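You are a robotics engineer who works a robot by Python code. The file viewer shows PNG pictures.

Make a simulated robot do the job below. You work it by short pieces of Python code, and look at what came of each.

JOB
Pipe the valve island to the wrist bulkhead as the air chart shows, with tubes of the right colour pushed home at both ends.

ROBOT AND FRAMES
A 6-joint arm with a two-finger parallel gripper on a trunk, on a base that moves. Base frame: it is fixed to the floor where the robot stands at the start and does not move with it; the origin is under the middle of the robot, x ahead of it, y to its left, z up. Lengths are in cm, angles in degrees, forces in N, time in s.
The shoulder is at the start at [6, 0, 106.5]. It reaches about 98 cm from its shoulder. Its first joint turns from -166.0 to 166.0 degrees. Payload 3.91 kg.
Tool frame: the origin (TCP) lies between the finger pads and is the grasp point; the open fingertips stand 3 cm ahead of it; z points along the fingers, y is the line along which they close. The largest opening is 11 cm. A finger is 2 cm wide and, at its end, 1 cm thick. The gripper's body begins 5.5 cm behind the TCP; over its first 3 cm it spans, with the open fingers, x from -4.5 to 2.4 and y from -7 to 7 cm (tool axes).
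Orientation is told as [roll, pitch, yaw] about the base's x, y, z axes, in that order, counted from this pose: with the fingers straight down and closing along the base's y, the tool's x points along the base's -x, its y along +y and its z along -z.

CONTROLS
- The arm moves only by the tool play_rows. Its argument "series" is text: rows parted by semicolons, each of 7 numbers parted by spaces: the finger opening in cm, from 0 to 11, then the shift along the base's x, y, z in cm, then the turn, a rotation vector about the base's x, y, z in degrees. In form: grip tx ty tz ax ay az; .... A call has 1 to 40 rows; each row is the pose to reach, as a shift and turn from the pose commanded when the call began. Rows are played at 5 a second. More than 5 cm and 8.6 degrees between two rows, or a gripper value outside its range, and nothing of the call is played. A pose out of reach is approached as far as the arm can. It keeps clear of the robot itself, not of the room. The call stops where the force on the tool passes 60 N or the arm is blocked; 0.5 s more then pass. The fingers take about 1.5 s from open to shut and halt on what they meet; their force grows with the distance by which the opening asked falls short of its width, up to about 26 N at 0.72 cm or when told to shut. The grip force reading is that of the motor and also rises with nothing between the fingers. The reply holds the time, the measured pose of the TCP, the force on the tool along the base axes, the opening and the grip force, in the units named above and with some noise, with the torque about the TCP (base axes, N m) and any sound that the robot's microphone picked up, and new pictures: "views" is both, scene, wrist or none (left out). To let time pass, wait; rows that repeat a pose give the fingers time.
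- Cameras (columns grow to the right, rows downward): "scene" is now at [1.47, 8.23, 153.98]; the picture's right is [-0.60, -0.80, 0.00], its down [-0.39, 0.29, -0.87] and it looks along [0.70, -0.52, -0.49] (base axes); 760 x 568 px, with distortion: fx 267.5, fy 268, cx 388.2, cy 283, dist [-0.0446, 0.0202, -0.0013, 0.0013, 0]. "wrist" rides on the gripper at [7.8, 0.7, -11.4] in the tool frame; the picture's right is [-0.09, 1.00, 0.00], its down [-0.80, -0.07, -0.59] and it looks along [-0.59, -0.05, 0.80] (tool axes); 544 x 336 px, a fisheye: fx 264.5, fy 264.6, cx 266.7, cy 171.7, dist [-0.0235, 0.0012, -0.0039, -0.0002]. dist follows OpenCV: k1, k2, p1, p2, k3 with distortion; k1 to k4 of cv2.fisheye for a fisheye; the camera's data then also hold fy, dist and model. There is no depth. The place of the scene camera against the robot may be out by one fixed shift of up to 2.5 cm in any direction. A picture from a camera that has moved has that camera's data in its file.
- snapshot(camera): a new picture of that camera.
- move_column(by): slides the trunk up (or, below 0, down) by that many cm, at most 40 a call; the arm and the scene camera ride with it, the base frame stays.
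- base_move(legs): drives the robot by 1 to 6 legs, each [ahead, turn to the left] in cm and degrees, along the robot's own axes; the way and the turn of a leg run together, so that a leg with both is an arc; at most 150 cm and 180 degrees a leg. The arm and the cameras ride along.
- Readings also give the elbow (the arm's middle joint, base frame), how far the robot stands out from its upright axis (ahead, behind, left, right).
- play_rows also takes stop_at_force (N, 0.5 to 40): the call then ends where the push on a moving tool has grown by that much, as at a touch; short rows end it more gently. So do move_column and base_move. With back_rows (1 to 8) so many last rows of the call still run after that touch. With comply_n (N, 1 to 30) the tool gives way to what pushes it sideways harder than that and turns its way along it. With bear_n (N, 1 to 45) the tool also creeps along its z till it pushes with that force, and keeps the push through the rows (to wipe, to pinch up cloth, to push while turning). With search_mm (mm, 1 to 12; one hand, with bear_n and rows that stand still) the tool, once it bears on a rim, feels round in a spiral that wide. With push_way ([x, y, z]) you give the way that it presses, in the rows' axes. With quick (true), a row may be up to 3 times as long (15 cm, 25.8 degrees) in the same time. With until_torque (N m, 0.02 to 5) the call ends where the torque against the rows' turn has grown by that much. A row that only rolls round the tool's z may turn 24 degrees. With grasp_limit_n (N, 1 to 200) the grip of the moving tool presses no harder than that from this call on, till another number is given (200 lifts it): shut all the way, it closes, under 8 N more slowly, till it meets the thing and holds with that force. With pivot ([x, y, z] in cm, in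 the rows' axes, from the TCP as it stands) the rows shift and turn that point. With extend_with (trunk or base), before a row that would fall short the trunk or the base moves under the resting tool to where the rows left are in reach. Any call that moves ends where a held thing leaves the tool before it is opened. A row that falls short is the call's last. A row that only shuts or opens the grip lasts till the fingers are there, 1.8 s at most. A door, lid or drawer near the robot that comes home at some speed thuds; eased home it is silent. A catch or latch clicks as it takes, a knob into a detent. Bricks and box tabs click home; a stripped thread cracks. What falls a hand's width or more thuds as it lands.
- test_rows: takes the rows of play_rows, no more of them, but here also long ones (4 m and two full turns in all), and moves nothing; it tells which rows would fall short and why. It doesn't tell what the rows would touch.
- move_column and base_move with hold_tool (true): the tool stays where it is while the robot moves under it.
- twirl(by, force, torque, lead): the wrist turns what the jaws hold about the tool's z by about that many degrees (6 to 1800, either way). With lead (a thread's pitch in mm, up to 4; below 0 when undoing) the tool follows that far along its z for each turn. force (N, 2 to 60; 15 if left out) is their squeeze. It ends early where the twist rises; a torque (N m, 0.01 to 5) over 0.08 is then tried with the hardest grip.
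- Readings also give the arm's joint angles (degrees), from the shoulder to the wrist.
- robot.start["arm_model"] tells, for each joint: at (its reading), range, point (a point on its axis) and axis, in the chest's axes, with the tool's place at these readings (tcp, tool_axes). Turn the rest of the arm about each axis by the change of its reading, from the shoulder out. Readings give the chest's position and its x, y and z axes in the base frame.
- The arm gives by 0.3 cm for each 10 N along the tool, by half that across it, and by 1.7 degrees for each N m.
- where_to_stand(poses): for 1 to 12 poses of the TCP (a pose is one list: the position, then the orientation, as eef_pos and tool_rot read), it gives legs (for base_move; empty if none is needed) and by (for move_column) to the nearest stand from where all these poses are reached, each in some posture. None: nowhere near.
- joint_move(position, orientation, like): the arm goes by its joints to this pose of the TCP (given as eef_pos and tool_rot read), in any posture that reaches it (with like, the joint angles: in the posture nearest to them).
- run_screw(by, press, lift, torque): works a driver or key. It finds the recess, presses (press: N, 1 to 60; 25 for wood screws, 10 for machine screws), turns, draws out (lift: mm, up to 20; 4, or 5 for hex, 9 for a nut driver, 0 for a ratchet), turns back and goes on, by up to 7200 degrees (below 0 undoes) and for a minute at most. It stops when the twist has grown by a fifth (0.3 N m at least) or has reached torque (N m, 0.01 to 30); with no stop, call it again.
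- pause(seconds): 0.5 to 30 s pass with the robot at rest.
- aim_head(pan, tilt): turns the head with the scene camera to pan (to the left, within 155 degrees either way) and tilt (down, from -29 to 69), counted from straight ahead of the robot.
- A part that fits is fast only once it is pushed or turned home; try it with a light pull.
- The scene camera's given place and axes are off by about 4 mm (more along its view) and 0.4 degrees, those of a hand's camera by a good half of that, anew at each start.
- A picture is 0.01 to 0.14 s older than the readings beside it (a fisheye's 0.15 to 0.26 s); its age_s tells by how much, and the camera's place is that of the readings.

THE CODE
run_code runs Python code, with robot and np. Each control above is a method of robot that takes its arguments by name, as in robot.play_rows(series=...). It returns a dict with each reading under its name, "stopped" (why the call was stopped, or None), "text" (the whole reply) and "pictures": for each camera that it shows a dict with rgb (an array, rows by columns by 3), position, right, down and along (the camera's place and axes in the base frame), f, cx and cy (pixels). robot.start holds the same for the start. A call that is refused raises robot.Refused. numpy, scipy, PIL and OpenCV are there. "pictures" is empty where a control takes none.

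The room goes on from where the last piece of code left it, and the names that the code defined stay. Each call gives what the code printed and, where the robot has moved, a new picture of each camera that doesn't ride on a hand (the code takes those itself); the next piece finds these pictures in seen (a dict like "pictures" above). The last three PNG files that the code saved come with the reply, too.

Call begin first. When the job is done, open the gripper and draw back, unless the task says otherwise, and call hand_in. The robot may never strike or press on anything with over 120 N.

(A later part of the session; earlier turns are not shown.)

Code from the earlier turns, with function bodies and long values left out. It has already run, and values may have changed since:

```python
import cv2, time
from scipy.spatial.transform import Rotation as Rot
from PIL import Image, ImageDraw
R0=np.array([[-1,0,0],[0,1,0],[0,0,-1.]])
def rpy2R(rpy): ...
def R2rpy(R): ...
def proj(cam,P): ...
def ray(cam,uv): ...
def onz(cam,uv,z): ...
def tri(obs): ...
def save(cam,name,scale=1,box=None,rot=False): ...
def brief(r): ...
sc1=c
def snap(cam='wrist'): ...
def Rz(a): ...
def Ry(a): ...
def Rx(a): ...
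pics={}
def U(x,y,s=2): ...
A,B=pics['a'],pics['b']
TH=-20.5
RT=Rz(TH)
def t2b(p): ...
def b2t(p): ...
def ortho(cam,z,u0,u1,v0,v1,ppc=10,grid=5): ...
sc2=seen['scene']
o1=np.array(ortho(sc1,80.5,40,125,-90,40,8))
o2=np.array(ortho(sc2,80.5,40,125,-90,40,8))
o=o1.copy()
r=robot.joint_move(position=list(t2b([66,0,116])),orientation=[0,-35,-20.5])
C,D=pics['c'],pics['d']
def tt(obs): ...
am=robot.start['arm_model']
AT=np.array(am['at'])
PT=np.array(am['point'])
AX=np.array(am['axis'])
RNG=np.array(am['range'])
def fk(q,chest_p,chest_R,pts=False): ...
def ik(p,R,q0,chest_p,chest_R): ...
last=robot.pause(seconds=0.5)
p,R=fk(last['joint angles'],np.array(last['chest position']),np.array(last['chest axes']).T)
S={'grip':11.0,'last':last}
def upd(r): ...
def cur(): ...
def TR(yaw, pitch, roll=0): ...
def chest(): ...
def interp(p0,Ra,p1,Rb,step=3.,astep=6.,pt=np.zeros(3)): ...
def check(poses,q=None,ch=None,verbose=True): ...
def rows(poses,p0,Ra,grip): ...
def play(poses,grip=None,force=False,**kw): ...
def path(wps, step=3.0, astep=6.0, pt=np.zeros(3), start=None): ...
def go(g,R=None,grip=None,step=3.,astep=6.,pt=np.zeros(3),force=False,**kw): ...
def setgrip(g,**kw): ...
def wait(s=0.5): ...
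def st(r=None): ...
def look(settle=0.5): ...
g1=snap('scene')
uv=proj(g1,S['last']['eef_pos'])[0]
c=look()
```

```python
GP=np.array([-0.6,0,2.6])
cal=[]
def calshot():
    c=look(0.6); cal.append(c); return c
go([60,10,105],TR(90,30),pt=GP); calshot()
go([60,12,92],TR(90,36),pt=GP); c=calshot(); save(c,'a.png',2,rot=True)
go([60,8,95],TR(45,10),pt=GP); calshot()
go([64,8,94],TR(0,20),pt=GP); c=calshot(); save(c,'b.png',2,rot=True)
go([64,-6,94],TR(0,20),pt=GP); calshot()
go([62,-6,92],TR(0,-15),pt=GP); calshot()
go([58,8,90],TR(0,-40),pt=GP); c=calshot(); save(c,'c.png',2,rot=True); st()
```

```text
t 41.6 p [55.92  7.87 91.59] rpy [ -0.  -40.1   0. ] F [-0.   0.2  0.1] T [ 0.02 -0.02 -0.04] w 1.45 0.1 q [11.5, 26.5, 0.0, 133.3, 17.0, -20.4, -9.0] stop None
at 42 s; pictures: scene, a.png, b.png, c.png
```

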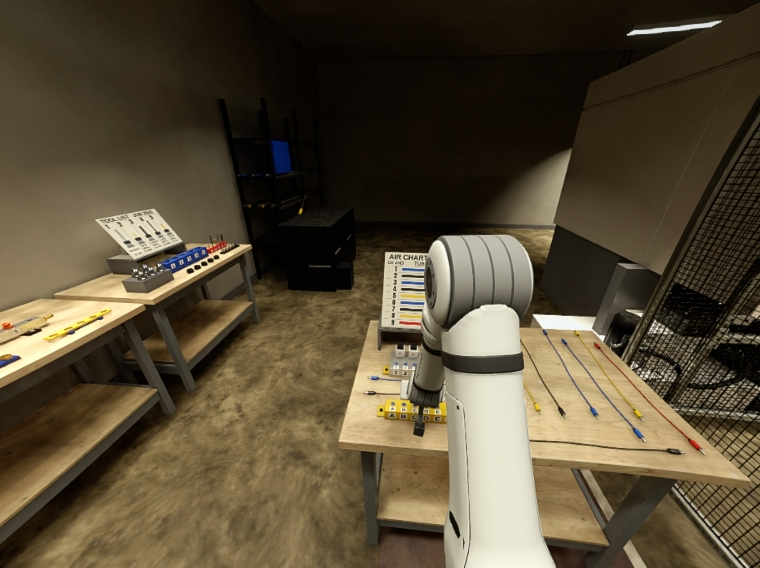

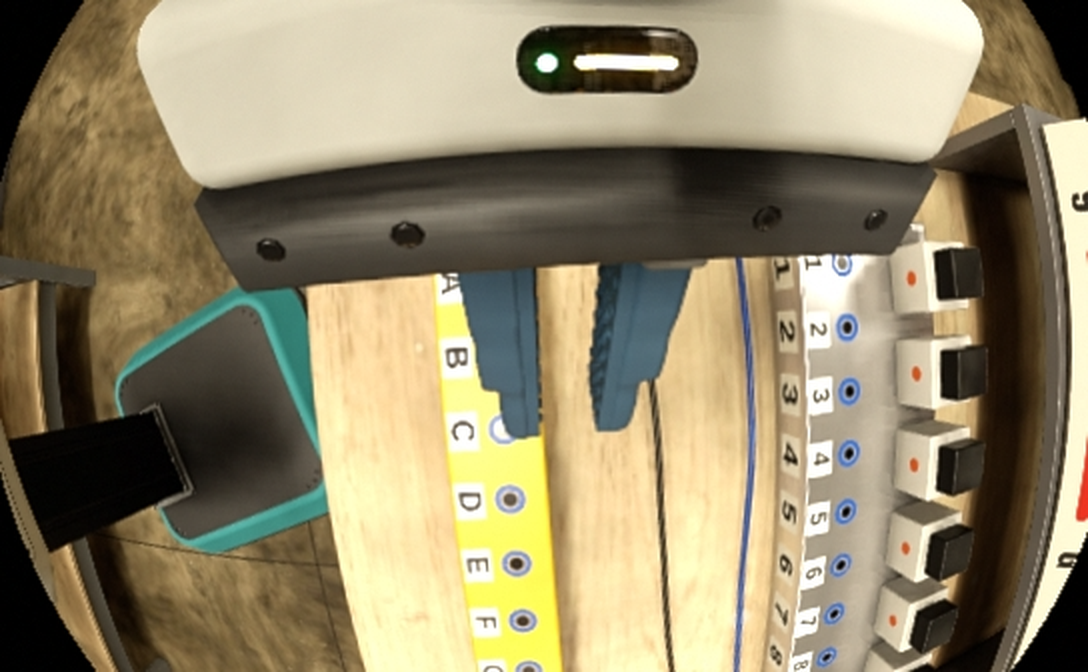

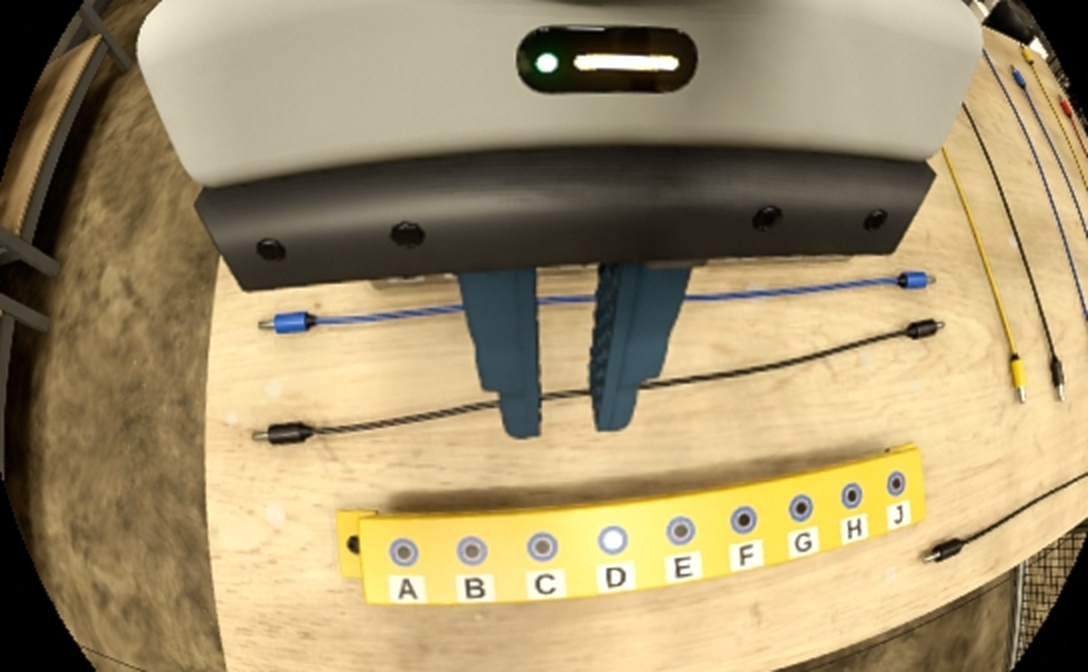

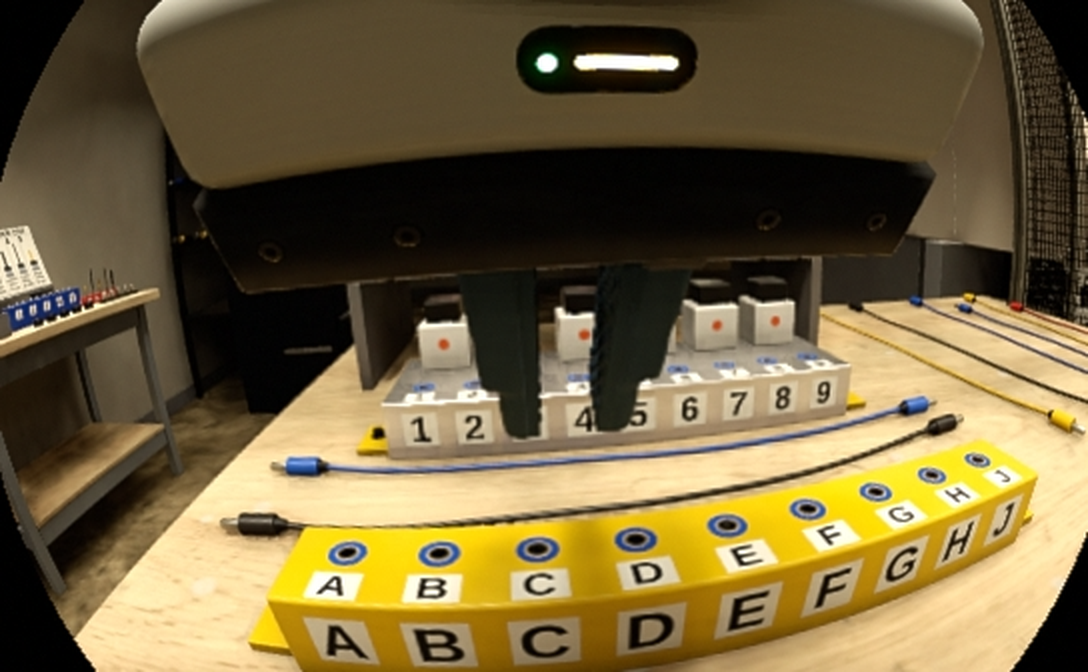

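```python
go([62,4,98],TR(20,-10),pt=GP,grip=9); calshot()
go([74,6,96],TR(20,-15),pt=GP); calshot()
go([74,-4,95],TR(50,-30),pt=GP); calshot()
go([74,8,95],TR(70,-35),pt=GP); calshot()
go([72,6,97],TR(60,10),pt=GP); calshot()
go([72,0,97],TR(0,15),pt=GP); calshot()
go([70,6,97],TR(-50,0),pt=GP); calshot()
go([62,2,96],TR(-60,15),pt=GP); calshot(); st()
NAMES=list('123456789')+list('ABCDEFGHJ')
PORT={n:np.array([75.5 if i<9 else 57.4,15.65-3.4*(i%9),84.25]) for i,n in enumerate(NAMES)}
def patch(cam,P,half=1.3,ppc=20):
    n=int(2*half*ppc)+1; a=np.linspace(half,-half,n)
    UU,VV=np.meshgrid(a,a,indexing='ij')
    Q=t2b(np.c_[UU.ravel()+P[0],VV.ravel()+P[1],np.full(UU.size,P[2])])
    uv=proj(cam,Q).reshape(n,n,2).astype(np.float32)
    return cv2.remap(cam['rgb'],uv[...,0],uv[...,1],cv2.INTER_CUBIC)
M=np.vstack([np.hstack([patch(c,PORT[n]) for n in NAMES]) for c in cal])
Image.fromarray(M).save('a.png')
```

```text
t 60.6 p [62.02  1.92 98.85] rpy [  0.2  15.1 -59.9] F [ 0.4 -0.3  0.3] T [-0.02  0.    0.02] w 8.95 0.1 q [25.1, 36.2, 0.0, 88.4, 13.8, 64.6, 48.4] stop None
at 61 s; pictures: scene, a.png
```

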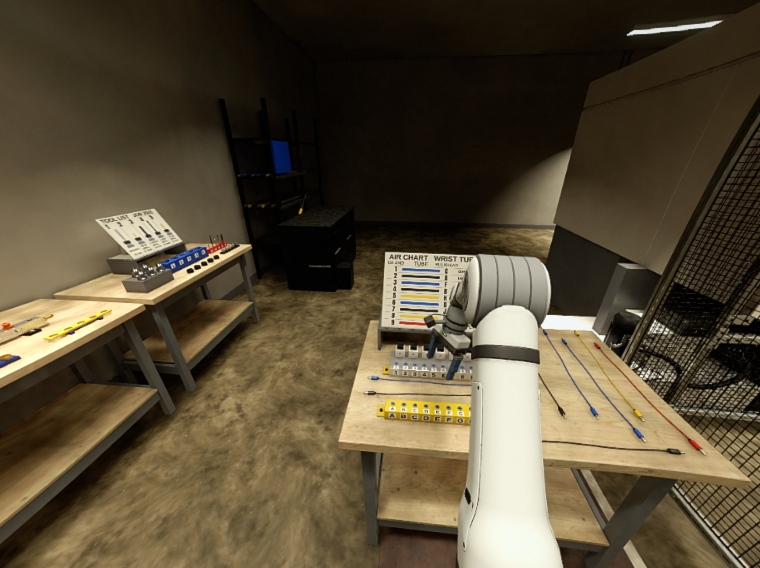

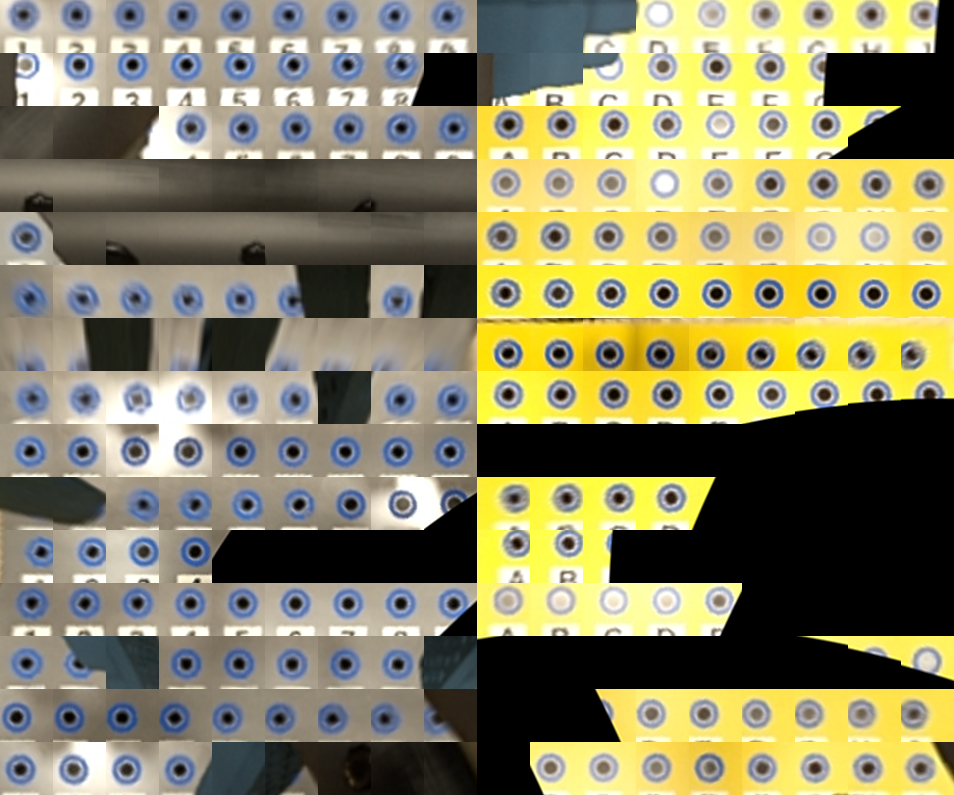

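```python
from scipy.optimize import least_squares, minimize
from scipy.ndimage import map_coordinates
_r=np.arange(0.1,0.9,0.07);_a=np.linspace(0,2*np.pi,32,endpoint=False)
def ringfit(cam,P,rng=0.8):
    half=2.0;ppc=20
    im=patch(cam,P,half,ppc).astype(np.float32)
    def samp(c):
        y=(half-c[0]-_r[:,None]*np.cos(_a))*ppc; x=(half-c[1]-_r[:,None]*np.sin(_a))*ppc
        return cv2.remap(im,x.astype(np.float32),y.astype(np.float32),cv2.INTER_LINEAR)
    def cost(c):
        s=samp(c); return ((s-s.mean(1,keepdims=True))**2).sum()/(((s-s.mean((0,1)))**2).sum()+2e4)+ 2e4/(((s-s.mean((0,1)))**2).sum()+2e4)
    g=np.arange(-rng,rng+.01,0.1)
    best=min(((cost((a,b)),a,b) for a in g for b in g))
    o=minimize(cost,best[1:],method='Nelder-Mead',options=dict(xatol=0.003,fatol=1e-4,initial_simplex=np.array(best[1:])+np.array([[0,0],[.05,0],[0,.05]])))
    return P+np.r_[o.x,0],o.fun
OBS=[]
for i,c in enumerate(cal):
    s=''
    for j,n in enumerate(NAMES):
        uv=proj(c,t2b(PORT[n]))[0]
        if not(8<uv[0]<536 and 8<uv[1]<200): s+='  . '; continue
        Q,f=ringfit(c,PORT[n]); s+=' %3d'%(f*100)
        if f<0.25: OBS.append((i,j,proj(c,t2b(Q))[0]))
    print(s)
print(len(OBS))
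# nominal mount
ms=[]
for c in cal:
    Rb=RT@c['R']; ms.append(np.r_[Rb.T@(c['position']-t2b(c['p'])),Rot.from_matrix(Rb.T@np.array([c['right'],c['down'],c['along']]).T).as_rotvec(degrees=True)])
ms=np.array(ms); print(ms.mean(0),ms.std(0))
```

```text
3   1   1   2   2   3   2   3   2  81  85  59   6   7   1   1   1  . 
  .    1   1   1   2   2   2  .   .   74  70  70   1   1   1  .   .   . 
  .   .   .    3   2   2   2   3   2   1   1   1   1  13   2   1  .   . 
  .   .   .   .   .   .   .   .   .    2   3   2   2   2   1   1   2   1
  .   .   .   .   .   .   .   .   .    3   1   1   1   2   3  10   9   1
   8   8   7   6   5  64  80   5  88   2   2   1   1   0   0   0   0   1
  73  74  80  68  97  75  70  77  70   3   3   4   2   4   5   4   6   7
   5   4  13  11   4   3  66   3   4   1   1   1   1   1   1  .   .   . 
   2   2   8   5   3   2   1   1   2  .   .   .   .   .   .   .   .   . 
  80  65   6   4   3   3   3   7  .    5   3   2   1  .   .   .   .   . 
   3   2   3   2  .   .   .   .   .    3   2  .   .   .   .   .   .   . 
   2   2   2   1   1   1   1   0  .    9   8  10  11  .   .   .   .   . 
   1  48  78   2   2   1   3   1  78  .   .   .   .   .   .   .   .   . 
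   1   2   2   3   2   2   3   3  .   .   .   .    2   1   2   4   4   4
   1   3   4   1  87  59  .   .   .   .    2   1   4   7   2   1   1  . 
160
[  7.771   0.677 -11.333 -27.594 -30.161  91.492] [0.082 0.111 0.082 0.085 0.107 0.06 ]
at 61 s; pictures: none, as the robot has not moved
```

```python
L=[]
for i in range(6):
    r=wait(0.5); c=snap(); L.append(np.r_[r['eef_pos'],r['tool_rot'],c['position'],c['along']*57.3,r['wrist_force']])
print(np.array(L)); print(np.array(L).std(0))
print(ms)
print(robot.snapshot(camera='wrist').keys())
```

```text
[[ 58.78  -19.92   98.85    0.2    15.1   -80.4    58.86  -15.44  111.81    0.67  -21.041 -53.295  -0.8    -0.1     0.3  ]
 [ 58.78  -19.92   98.85    0.2    15.1   -80.4    58.86  -15.44  111.81    0.676 -21.046 -53.289   0.9     1.     -0.6  ]
 [ 58.78  -19.92   98.85    0.2    15.1   -80.4    58.86  -15.44  111.81    0.67  -21.041 -53.295  -0.3     0.8     0.3  ]
 [ 58.77  -19.92   98.85    0.2    15.1   -80.4    58.86  -15.44  111.81    0.67  -21.041 -53.295  -0.1    -0.1     0.7  ]
 [ 58.77  -19.92   98.85    0.2    15.1   -80.4    58.86  -15.44  111.81    0.67  -21.041 -53.295   0.4     0.7     0.1  ]
 [ 58.77  -19.92   98.85    0.2    15.1   -80.4    58.86  -15.44  111.81    0.676 -21.041 -53.295  -0.8     0.3    -0.1  ]]
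[0.005 0.    0.    0.    0.    0.    0.    0.    0.    0.003 0.002 0.002 0.615 0.431 0.402]
[[  7.738   0.624 -11.427 -27.652 -30.044  91.529]
 [  7.881   0.664 -11.501 -27.37  -30.056  91.504]
 [  7.674   0.62  -11.313 -27.49  -30.057  91.406]
 [  7.801   0.61  -11.293 -27.586 -30.272  91.558]
 [  7.655   0.764 -11.453 -27.562 -30.164  91.655]
 [  7.818   0.73  -11.279 -27.497 -30.321  91.522]
 [  7.831   0.806 -11.157 -27.558 -30.265  91.492]
 [  7.737   0.546 -11.377 -27.674 -30.162  91.443]
 [  7.735   0.668 -11.281 -27.634 -30.249  91.462]
 [  7.918   0.637 -11.284 -27.653 -30.107  91.407]
 [  7.868   0.465 -11.344 -27.692 -29.904  91.455]
 [  7.744   0.631 -11.336 -27.615 -30.181  91.502]
 [  7.732   0.637 -11.268 -27.592 -30.184  91.503]
 [  7.811   0.888 -11.317 -27.66  -30.209  91.478]
 [  7.628   0.866 -11.362 -27.674 -30.239  91.458]]
dict_keys(['stopped', 'text', 'taken', 'pictures'])
at 64 s; pictures: scene
```

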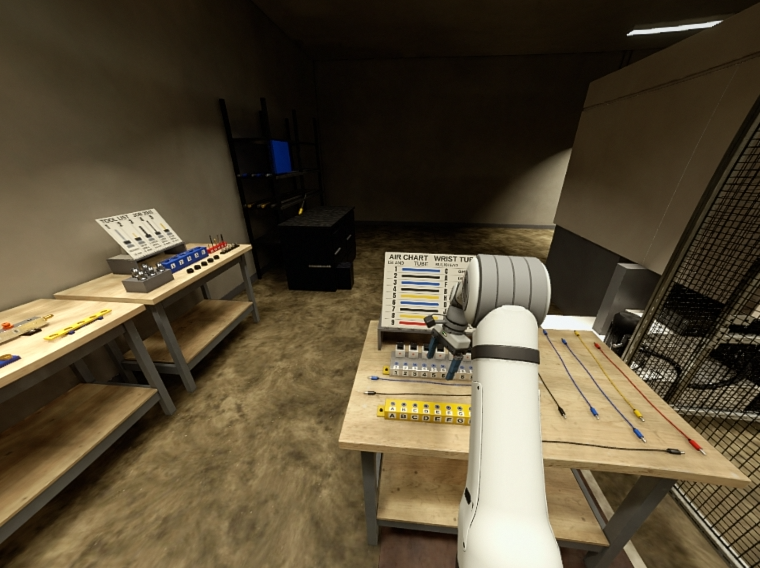

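```python
m0=ms.mean(0)
def camfix(c,x,mode):
    d=dict(c)
    if mode=='cam':
        M=np.array([c['right'],c['down'],c['along']]).T; u_,s_,vt=np.linalg.svd(M); M=u_@vt; pos=np.array(c['position'])
    else:
        Rb=RT@c['R']; M=Rb@Rot.from_rotvec(m0[3:],degrees=True).as_matrix(); pos=t2b(c['p'])+Rb@m0[:3]
    d['position']=pos+M@x[:3]; M=M@Rot.from_rotvec(x[3:6],degrees=True).as_matrix()
    d['right'],d['down'],d['along']=M.T
    if len(x)>6:
        d['f']=c['f']*(1+x[6]); d['fy']=c['fy']*(1+x[6])
    return d
def ports(y):
    out=[]
    for k in range(2):
        u,v,z,a=y[4*k:4*k+4]
        for i in range(9):
            s=(4-i)*y[8]; out.append([u-s*np.sin(np.radians(a)),v+s*np.cos(np.radians(a)),z])
    return np.array(out)
FIT={}
for mode in ['cam','tool']:
  for nx in (6,7):
    def res(z):
        x=z[9:];P=t2b(ports(z[:9])); cs=[camfix(c,x,mode) for c in cal]
        return np.concatenate([proj(cs[i],P[j])[0]-uv for i,j,uv in OBS])
    o=least_squares(res,np.r_[75.5,2,84.25,0,57.4,2,84.25,0,3.4,np.zeros(nx)],loss='soft_l1',f_scale=0.5)
    FIT[mode,nx]=o.x
    print(mode,nx,'rms',np.sqrt((o.fun**2).mean()),o.x)
```

```text
cam 6 rms 0.5390103272196786 [75.777  2.313 83.971  0.017 57.826  2.284 84.027 -0.007  3.384  0.339  0.271  0.469  0.234 -0.048 -0.13 ]
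cam 7 rms 0.538997803276151 [75.777  2.313 83.972  0.016 57.826  2.284 84.026 -0.006  3.384  0.339  0.27   0.474  0.232 -0.048 -0.13  -0.   ]
tool 6 rms 0.5097374413790631 [75.63   2.394 84.074  0.08  57.68   2.355 84.101  0.09   3.385  0.428  0.066  0.296 -0.16  -0.042 -0.169]
tool 7 rms 0.5096074833069628 [75.629  2.394 84.079  0.079 57.681  2.355 84.102  0.097  3.385  0.426  0.057  0.335 -0.181 -0.039 -0.169 -0.001]
at 64 s; pictures: none, as the robot has not moved
```

```python
XF=FIT['tool',6][9:]
def fix(c): return camfix(c,XF,'tool')
def toolpts(c,X): return t2b(c['p']+np.atleast_2d(X)@c['R'].T)
def overlay(c,lines,box,scale,rot=True,cols=None):
    im=Image.fromarray(c['rgb']).crop(box); im=im.resize((int(im.width*scale),int(im.height*scale)),Image.BICUBIC)
    d=ImageDraw.Draw(im)
    for k,L in enumerate(lines):
        uv=(np.array(L)+0.5-np.array(box[:2]))*scale
        col=cols[k] if cols else (255,0,255)
        if len(uv)==1: d.ellipse([uv[0,0]-2,uv[0,1]-2,uv[0,0]+2,uv[0,1]+2],outline=col)
        else: d.line([tuple(x) for x in uv],fill=col)
    return im.rotate(180) if rot else im
def fingerlines(c,w):
    L=[]
    for s in (1,-1):
        a=s*w/2;b=s*(w/2+1)
        L.append(proj(c,toolpts(c,[[1,a,0],[1,a,3],[1,b,3],[1,b,0]])))
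        L.append(proj(c,toolpts(c,[[1,a,3],[-1,a,3],[-1,a,0]])))
    return L
def gain(c,g=2.0):
    d=dict(c); d['rgb']=(255*(c['rgb']/255.)**(1/g)).astype(np.uint8); return d
c=cal[3]; overlay(gain(fix(c)),fingerlines(fix(c),c['w']),(190,95,330,200),8).save('a.png')
c=cal[12]; overlay(gain(fix(c)),fingerlines(fix(c),c['w']),(130,90,400,200),5).save('b.png')
c=cal[3]; c0=camfix(c,np.zeros(6),'tool'); overlay(gain(c0),fingerlines(c0,c['w']),(190,95,330,200),8).save('c.png')
```

```text
at 64 s; pictures: a.png, b.png, c.png
```

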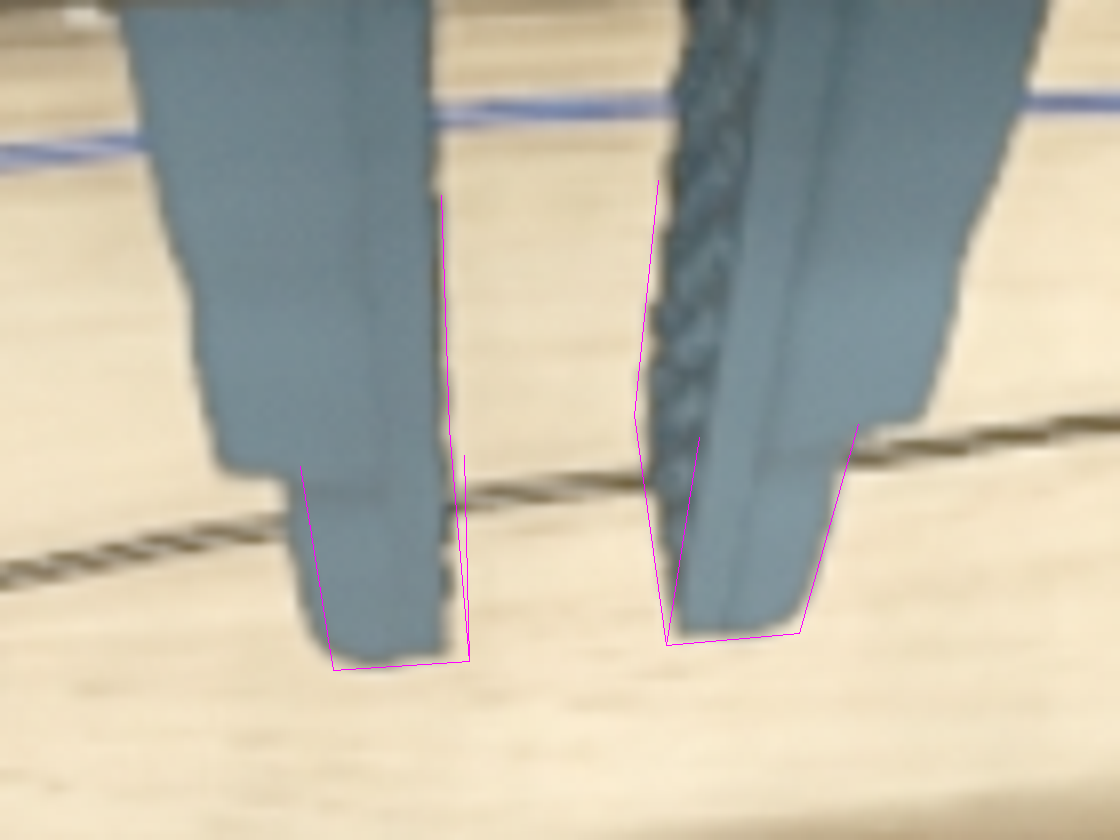

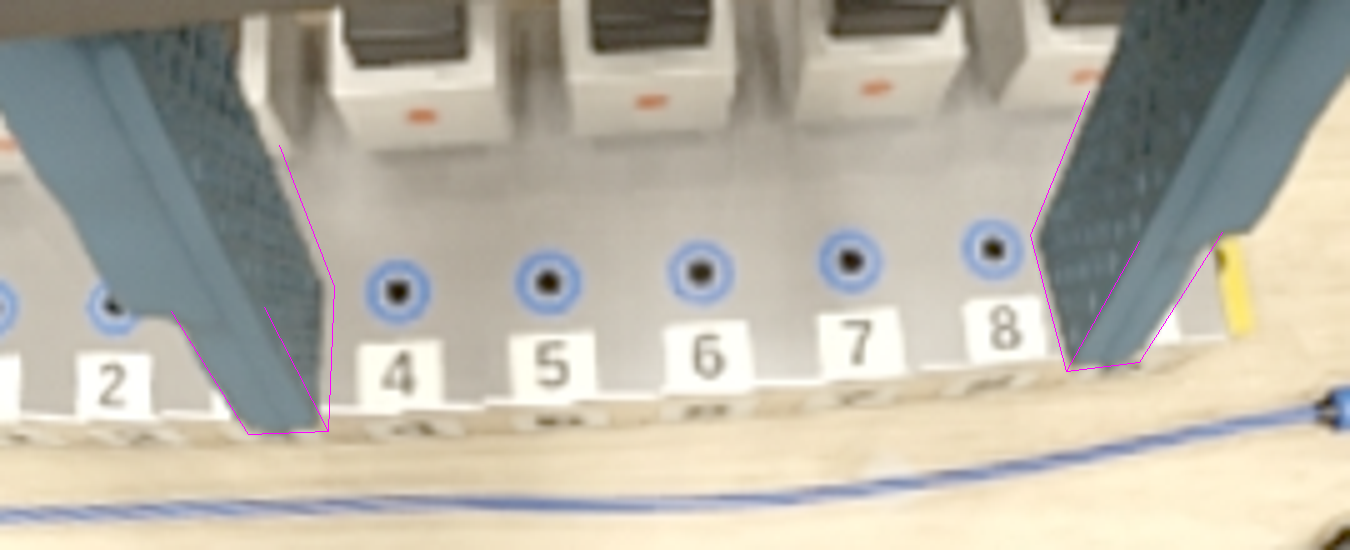

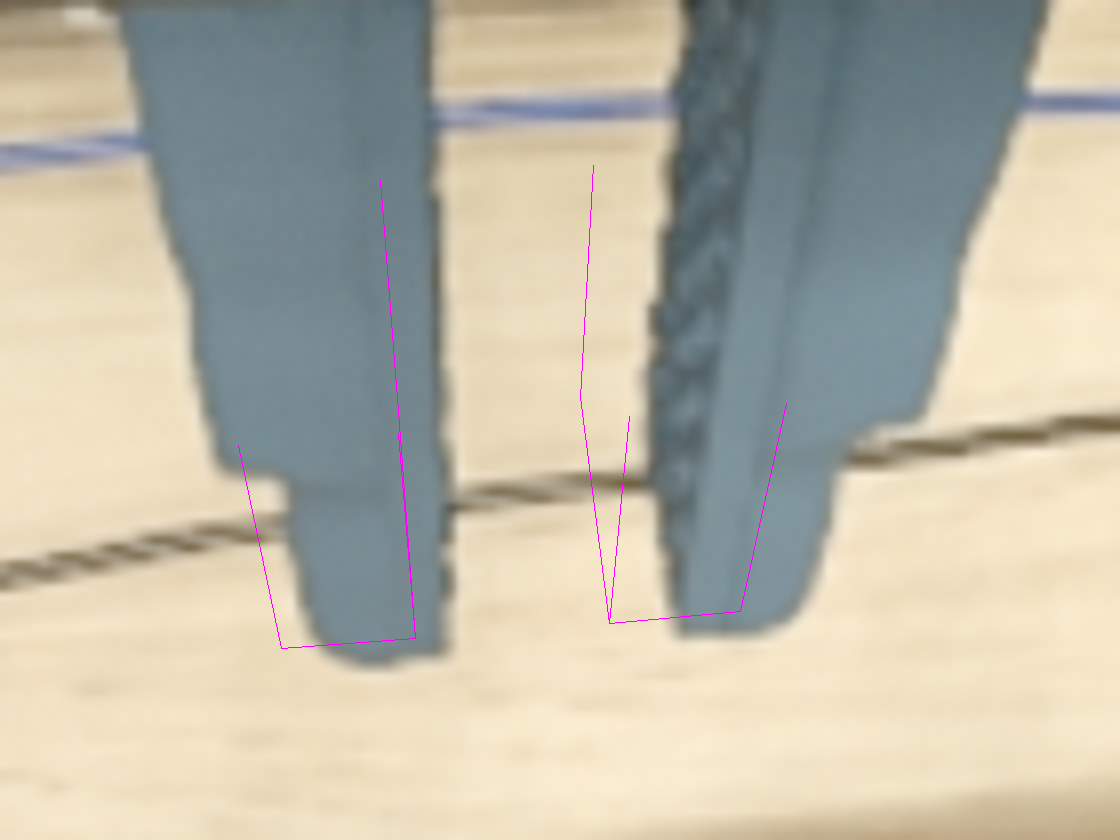

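```python
PP=ports(FIT['tool',6][:9]); PORT={n:PP[i] for i,n in enumerate(NAMES)}
def lookf(s=0.5): return fix(look(s))
go([69,24,92],TR(-90,25),pt=GP,grip=5); st()
c1=lookf(); save(c1,'a.png',2,rot=True)
go([69,22,87],TR(-90,15),pt=GP); st()
c2=lookf(); save(c2,'b.png',2,rot=True)
i1=ortho(c1,80.75,62,76,18,30,50,1); i2=ortho(c2,80.75,62,76,18,30,50,1)
Image.fromarray(np.hstack([np.array(i1),np.array(i2)])).save('c.png')
```

```text
t 65.7 p [68.78 23.56 94.55] rpy [ -0.4  24.8 -90.3] F [0.5 0.3 0.2] T [-0.02  0.02  0.01] w 5.06 0.0 q [9.1, 47.2, 0.0, 77.2, 30.3, 54.6, 84.1] stop None
  >> joints allow a turn about the tool's z of: [80.0, -250.0]
t 67.6 p [68.88 21.86 89.87] rpy [  0.   15.1 -90. ] F [ 0.1 -0.3 -0.5] T [ 0.02 -0.02  0.01] w 5.06 0.1 q [7.7, 50.5, 0.0, 76.7, 19.1, 51.0, 90.9] stop None
  >> joints allow a turn about the tool's z of: [80.0, -260.0]
at 68 s; pictures: scene, a.png, b.png, c.png
```

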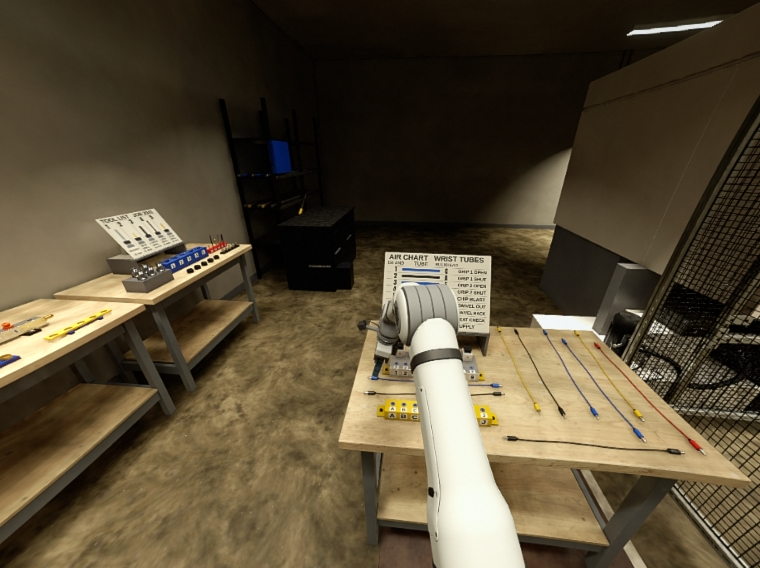

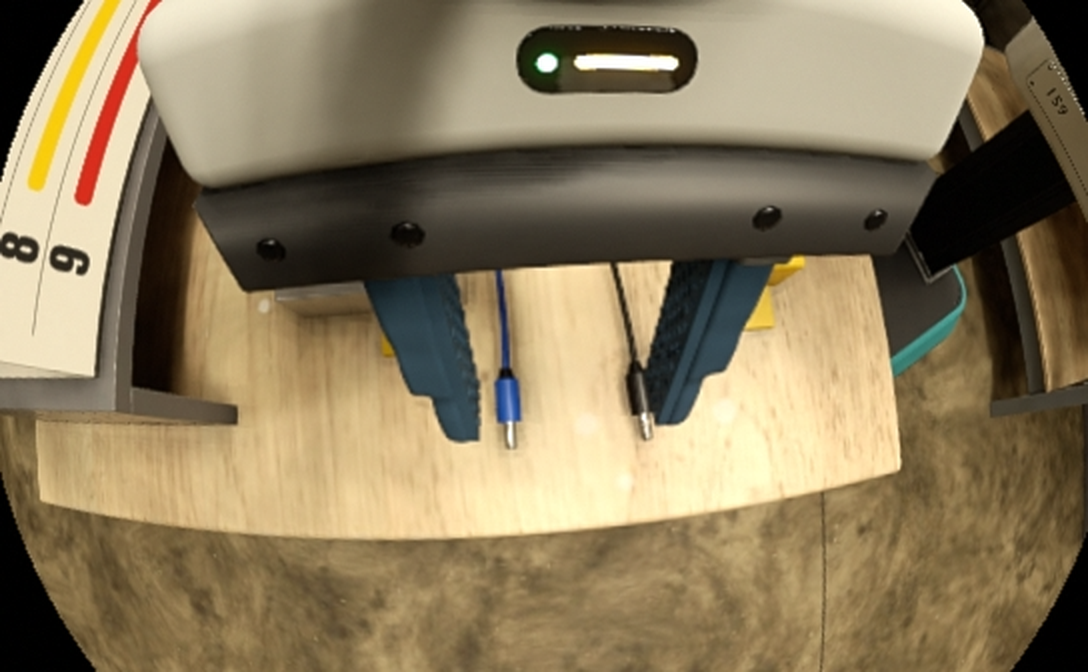

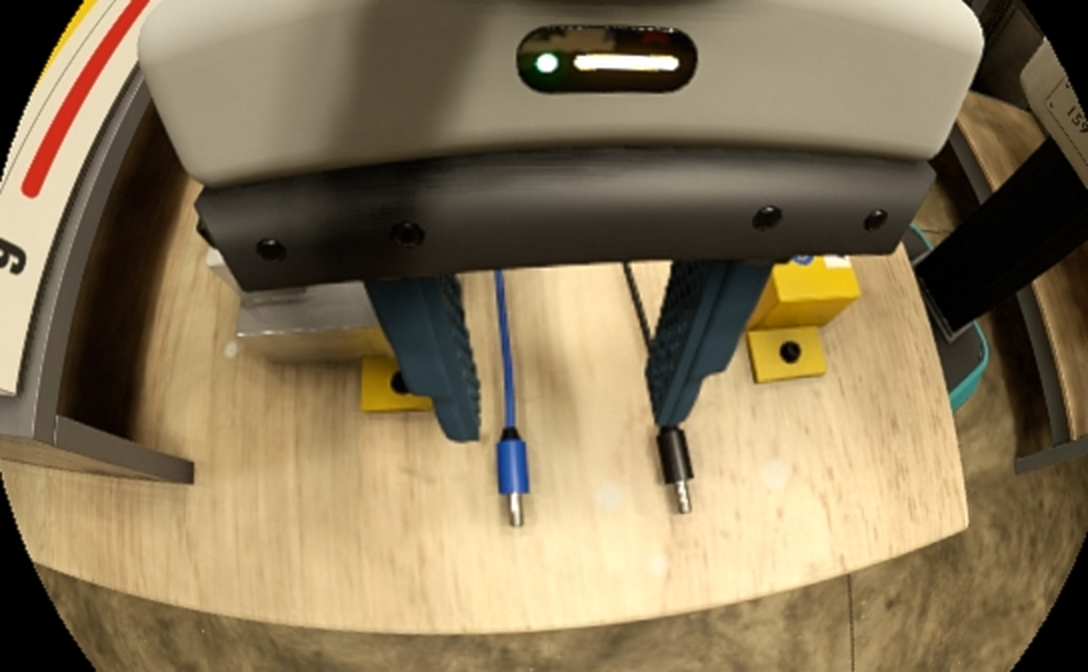

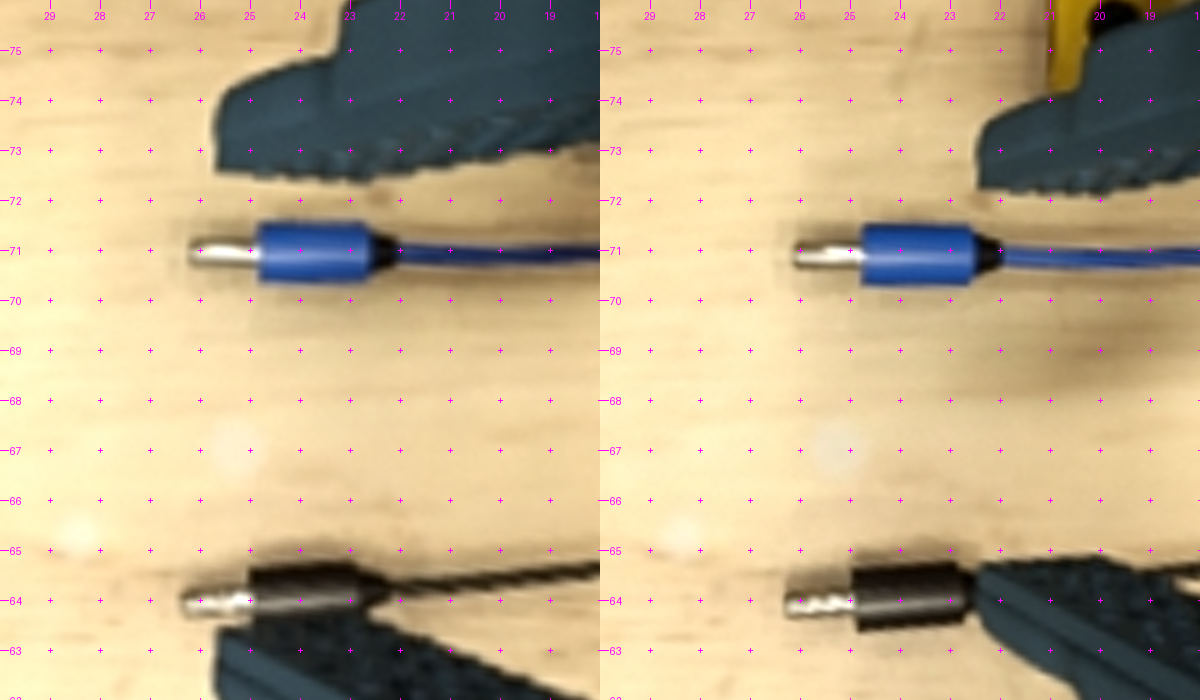

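```python
CORNER=np.array([-1.,0,3.])
def gopt(g,R,pt,tol=0.04,n=3,**kw):
    r=go(g,R,pt=pt,**kw)
    for i in range(n):
        if r['stopped']: break
        wait(0.5); p,Rc=cur(); e=np.array(g)-(p+Rc@pt); ea=Rot.from_matrix(R@Rc.T).magnitude()*57.3
        if np.linalg.norm(e)<tol and ea<0.3: break
        r=go(g,R,pt=pt)
    return r
def at(pt):
    p,R=cur(); return p+R@pt
Rp=TR(-90,35)
gopt([70.92,23.0,83.0],Rp,CORNER,grip=3.0); st(); print(at(CORNER))
c=lookf(); save(c,'a.png',2,rot=True); ortho(c,80.7,66,76,19,29,60,1).save('b.png')
```

```text
t 72.5 p [70.9  22.14 85.99] rpy [ -0.5  34.9 -89.8] F [ 0.   0.  -1.1] T [0.   0.   0.05] w 3.03 0.1 q [13.3, 57.8, 0.0, 74.0, 45.0, 53.6, 67.5] stop None
  >> joints allow a turn about the tool's z of: [100.0, -240.0]
[70.867 23.037 82.957]
at 73 s; pictures: scene, a.png, b.png
```

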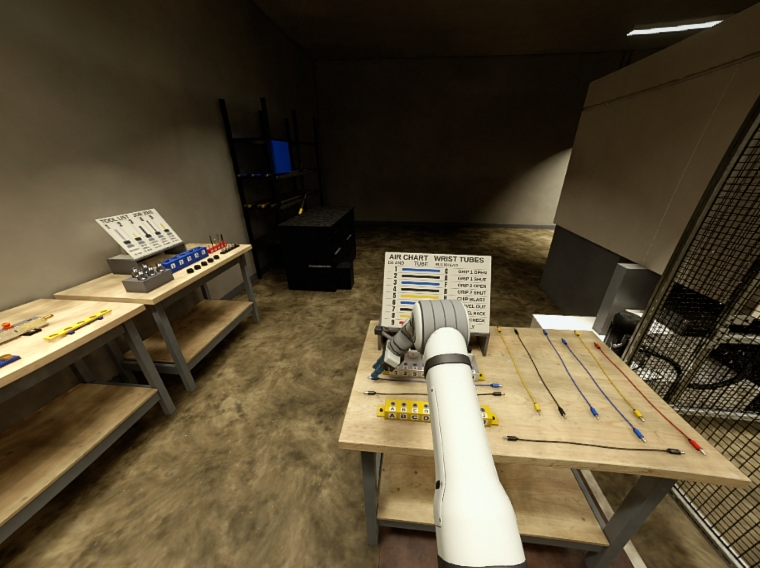

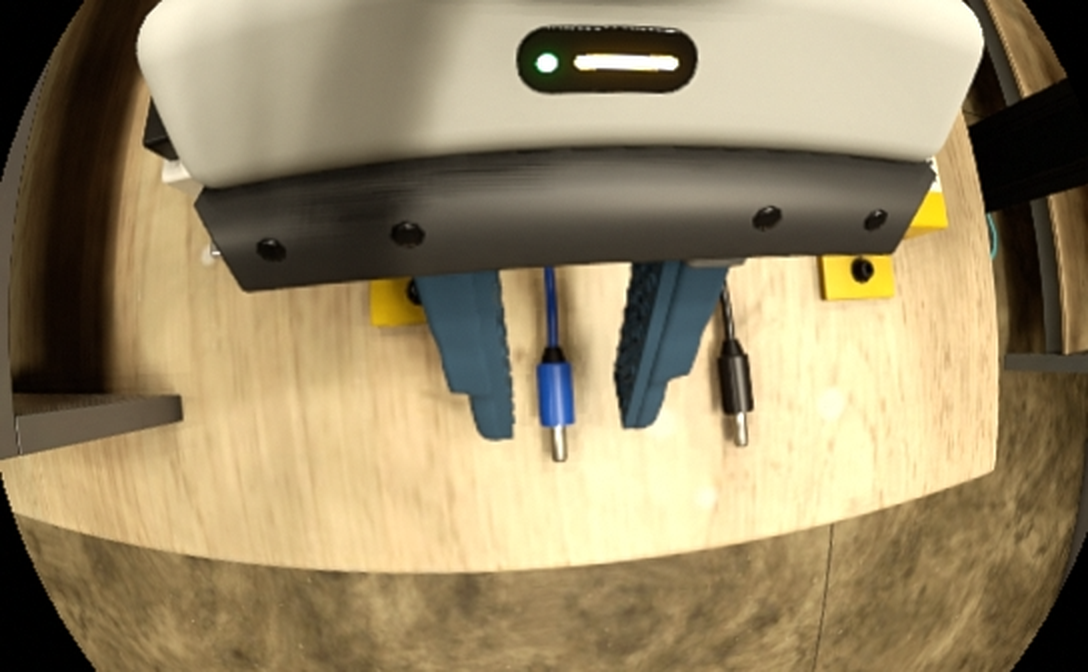

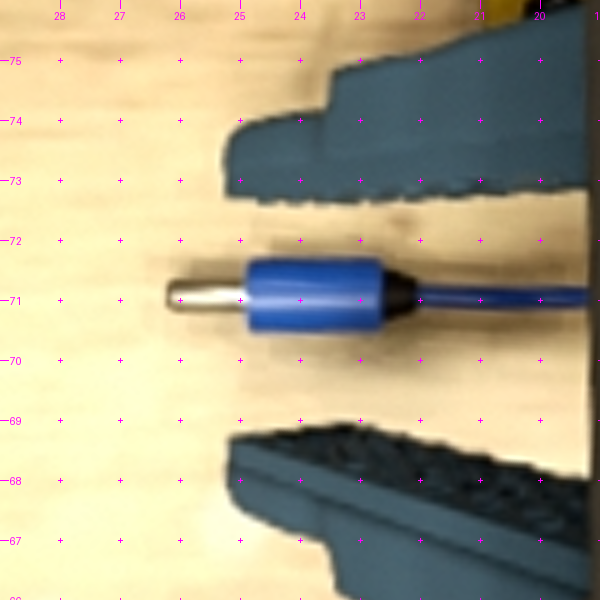

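```python
go([71.07,23.03,80.9],Rp,pt=CORNER,step=0.4,stop_at_force=5); wait(0.5); st(); print(at(CORNER))
go([71.07,23.03,79.6],Rp,pt=CORNER,step=0.05,stop_at_force=3); st(); print(at(CORNER))
wait(1); st(); print(at(CORNER))
c=lookf(); save(c,'a.png',2,rot=True); ortho(c,80.7,66,76,19,29,60,1).save('b.png')
```

```text
t 75.0 p [71.04 22.17 83.85] rpy [  0.2  35.  -90.1] F [ 0.1 -0.1 -0. ] T [-0.02 -0.01  0.02] w 3.03 0.1 q [13.3, 59.7, 0.0, 73.9, 46.4, 51.8, 65.9] stop None
[71.056 23.076 80.819]
STOPPED: stopped in row 21: the force on the tool changed by as much as was asked; the commanded pose now lies on the row's line, as far along as the tool got
t 79.7 p [71.11 22.08 83.1 ] rpy [  0.1  35.  -90.1] F [0.6 0.5 1. ] T [ 0.01 -0.01 -0.01] w 3.03 0.2 q [13.4, 60.5, 0.0, 73.6, 46.7, 51.4, 65.3] stop stopped in row 21: the force on the tool changed by as much as was asked; the commanded pose now lies on the row's line, as far along as the tool got
  >> joints allow a turn about the tool's z of: [100.0, -230.0]
  >> stopped in row 21: the force on the tool changed by as much as was asked; the commanded pose now lies on the row's line, as far along as the tool got
[71.117 22.983 80.069]
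t 80.7 p [71.11 22.08 83.1 ] rpy [  0.1  35.  -90.1] F [0.1 0.1 1.2] T [ 0.01  0.03 -0.01] w 3.03 0.1 q [13.4, 60.5, 0.0, 73.6, 46.7, 51.4, 65.3] stop None
[71.117 22.983 80.069]
at 81 s; pictures: scene, a.png, b.png
```

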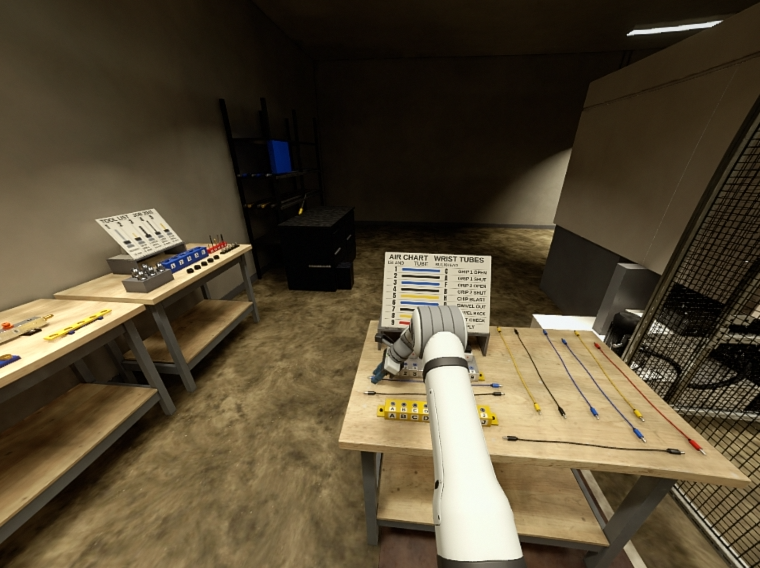

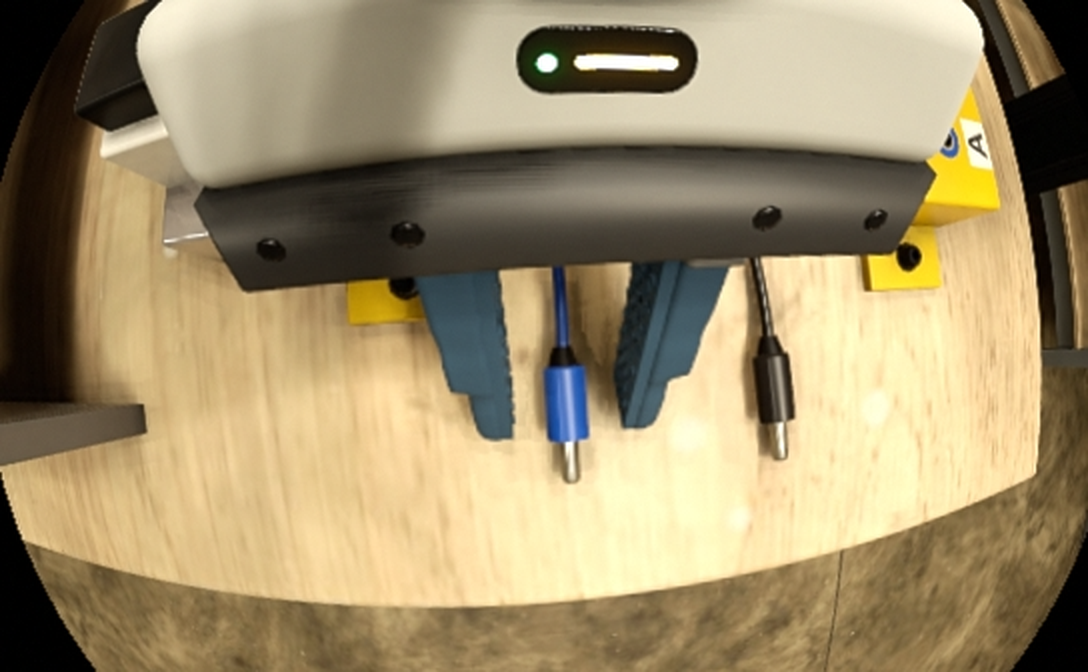

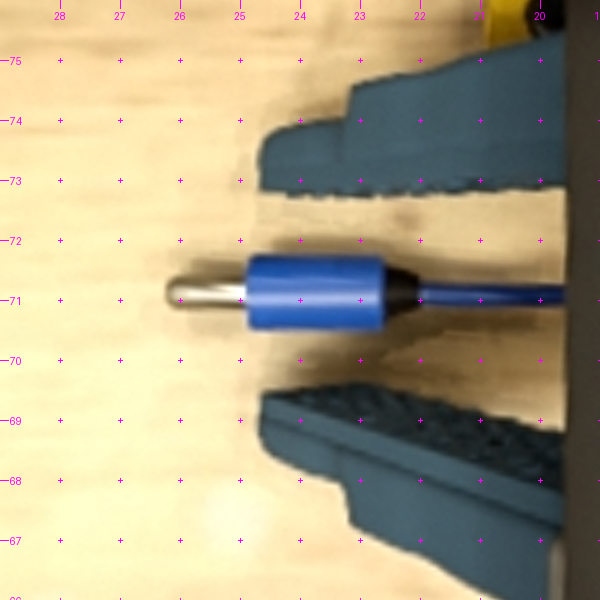

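```python
ZT=80.07
def rel(d,R=None,pt=np.zeros(3),**kw):
    p,Rc=cur(); return go(p+Rc@pt+np.array(d,float),R,pt=pt,**kw)
rel([0,0,0.06]); wait(0.5); print(at(CORNER))
setgrip(0); wait(0.5); st(); print(at(CORNER))
c=lookf(); g0=c
rel([0,-0.5,4],step=1); wait(0.5); st()
c=lookf()
def zoom(c,box=(200,60,320,190),s=5,g=1.3,lines=[]): return np.array(overlay(gain(c,g),lines,box,s))
Image.fromarray(np.hstack([zoom(g0),zoom(c)])).save('a.png')
```

```text
[71.065 22.823 80.079]
t 83.5 p [71.04 22.1  82.98] rpy [  0.1  35.  -90.1] F [-0.4 -0.1 -0.4] T [-0.   -0.02 -0.03] w 1.16 25.9 q [13.3, 60.4, 0.0, 73.8, 46.8, 51.4, 65.3] stop None
[71.047 23.    79.949]
t 86.0 p [70.96 21.51 87.02] rpy [  0.2  35.  -90.1] F [-0.2  0.2 -0. ] T [-0.02 -0.03 -0.01] w 1.16 26.0 q [13.8, 56.6, 0.0, 74.6, 45.0, 53.7, 67.7] stop None
at 86 s; pictures: scene, a.png
```

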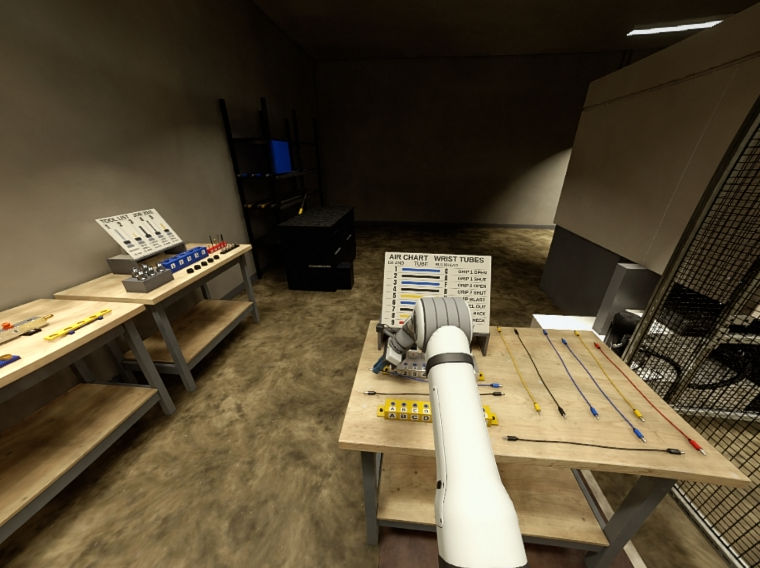

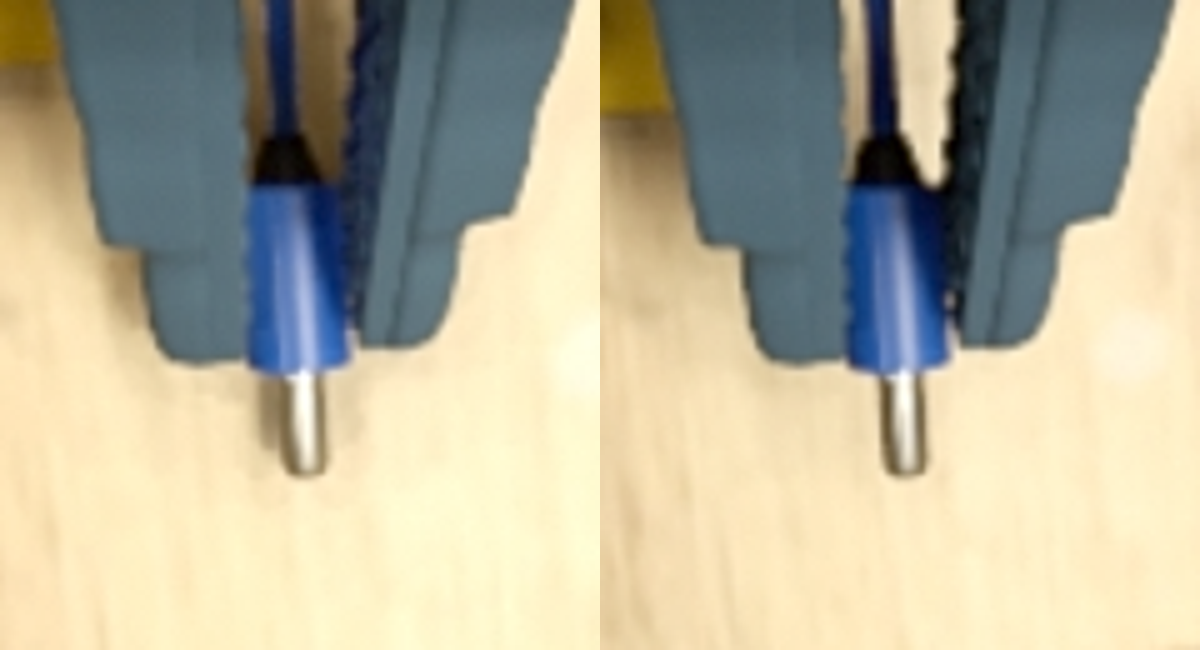

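```python
prev=None
for i in range(6):
    r=upd(robot.play_rows(series='0 0 0 0 0 0 0')); c=snap()
    g=cv2.cvtColor(c['rgb'],cv2.COLOR_RGB2GRAY)[20:150,320:450].astype(np.float32)
    sh=cv2.phaseCorrelate(prev,g)[0] if prev is not None else None; prev=g if prev is None else prev
    print(r['eef_pos'],r['tool_rot'],c['position'],r['joint angles'],sh)
```

```text
[74.0, -4.7, 87.01] [0.1, 35.0, -110.6] [ 74.68  -5.1  100.8 ] [13.8, 56.6, 0.0, 74.6, 45.0, 53.7, 67.7] None
[74.0, -4.7, 87.01] [0.1, 35.0, -110.6] [ 74.68  -5.1  100.8 ] [13.8, 56.6, 0.0, 74.6, 45.0, 53.7, 67.7] (0.48545648023717547, 0.47284785130642604)
[74.0, -4.7, 87.01] [0.1, 35.0, -110.6] [ 74.68  -5.1  100.8 ] [13.8, 56.6, 0.0, 74.6, 45.0, 53.7, 67.7] (0.48161169326942854, 0.506459130358266)
[74.0, -4.7, 87.01] [0.1, 35.0, -110.6] [ 74.68  -5.1  100.8 ] [13.8, 56.6, 0.0, 74.6, 45.0, 53.7, 67.7] (0.4940495560130955, 0.5268622745912097)
[74.0, -4.7, 87.01] [0.1, 35.0, -110.6] [ 74.68  -5.1  100.8 ] [13.8, 56.6, 0.0, 74.6, 45.0, 53.7, 67.7] (0.5184613951789885, 0.5031942668377951)
[74.0, -4.7, 87.01] [0.1, 35.0, -110.6] [ 74.68  -5.1  100.8 ] [13.8, 56.6, 0.0, 74.6, 45.0, 53.7, 67.7] (0.4941534503139451, 0.5137692522648507)
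at 88 s; pictures: scene
```

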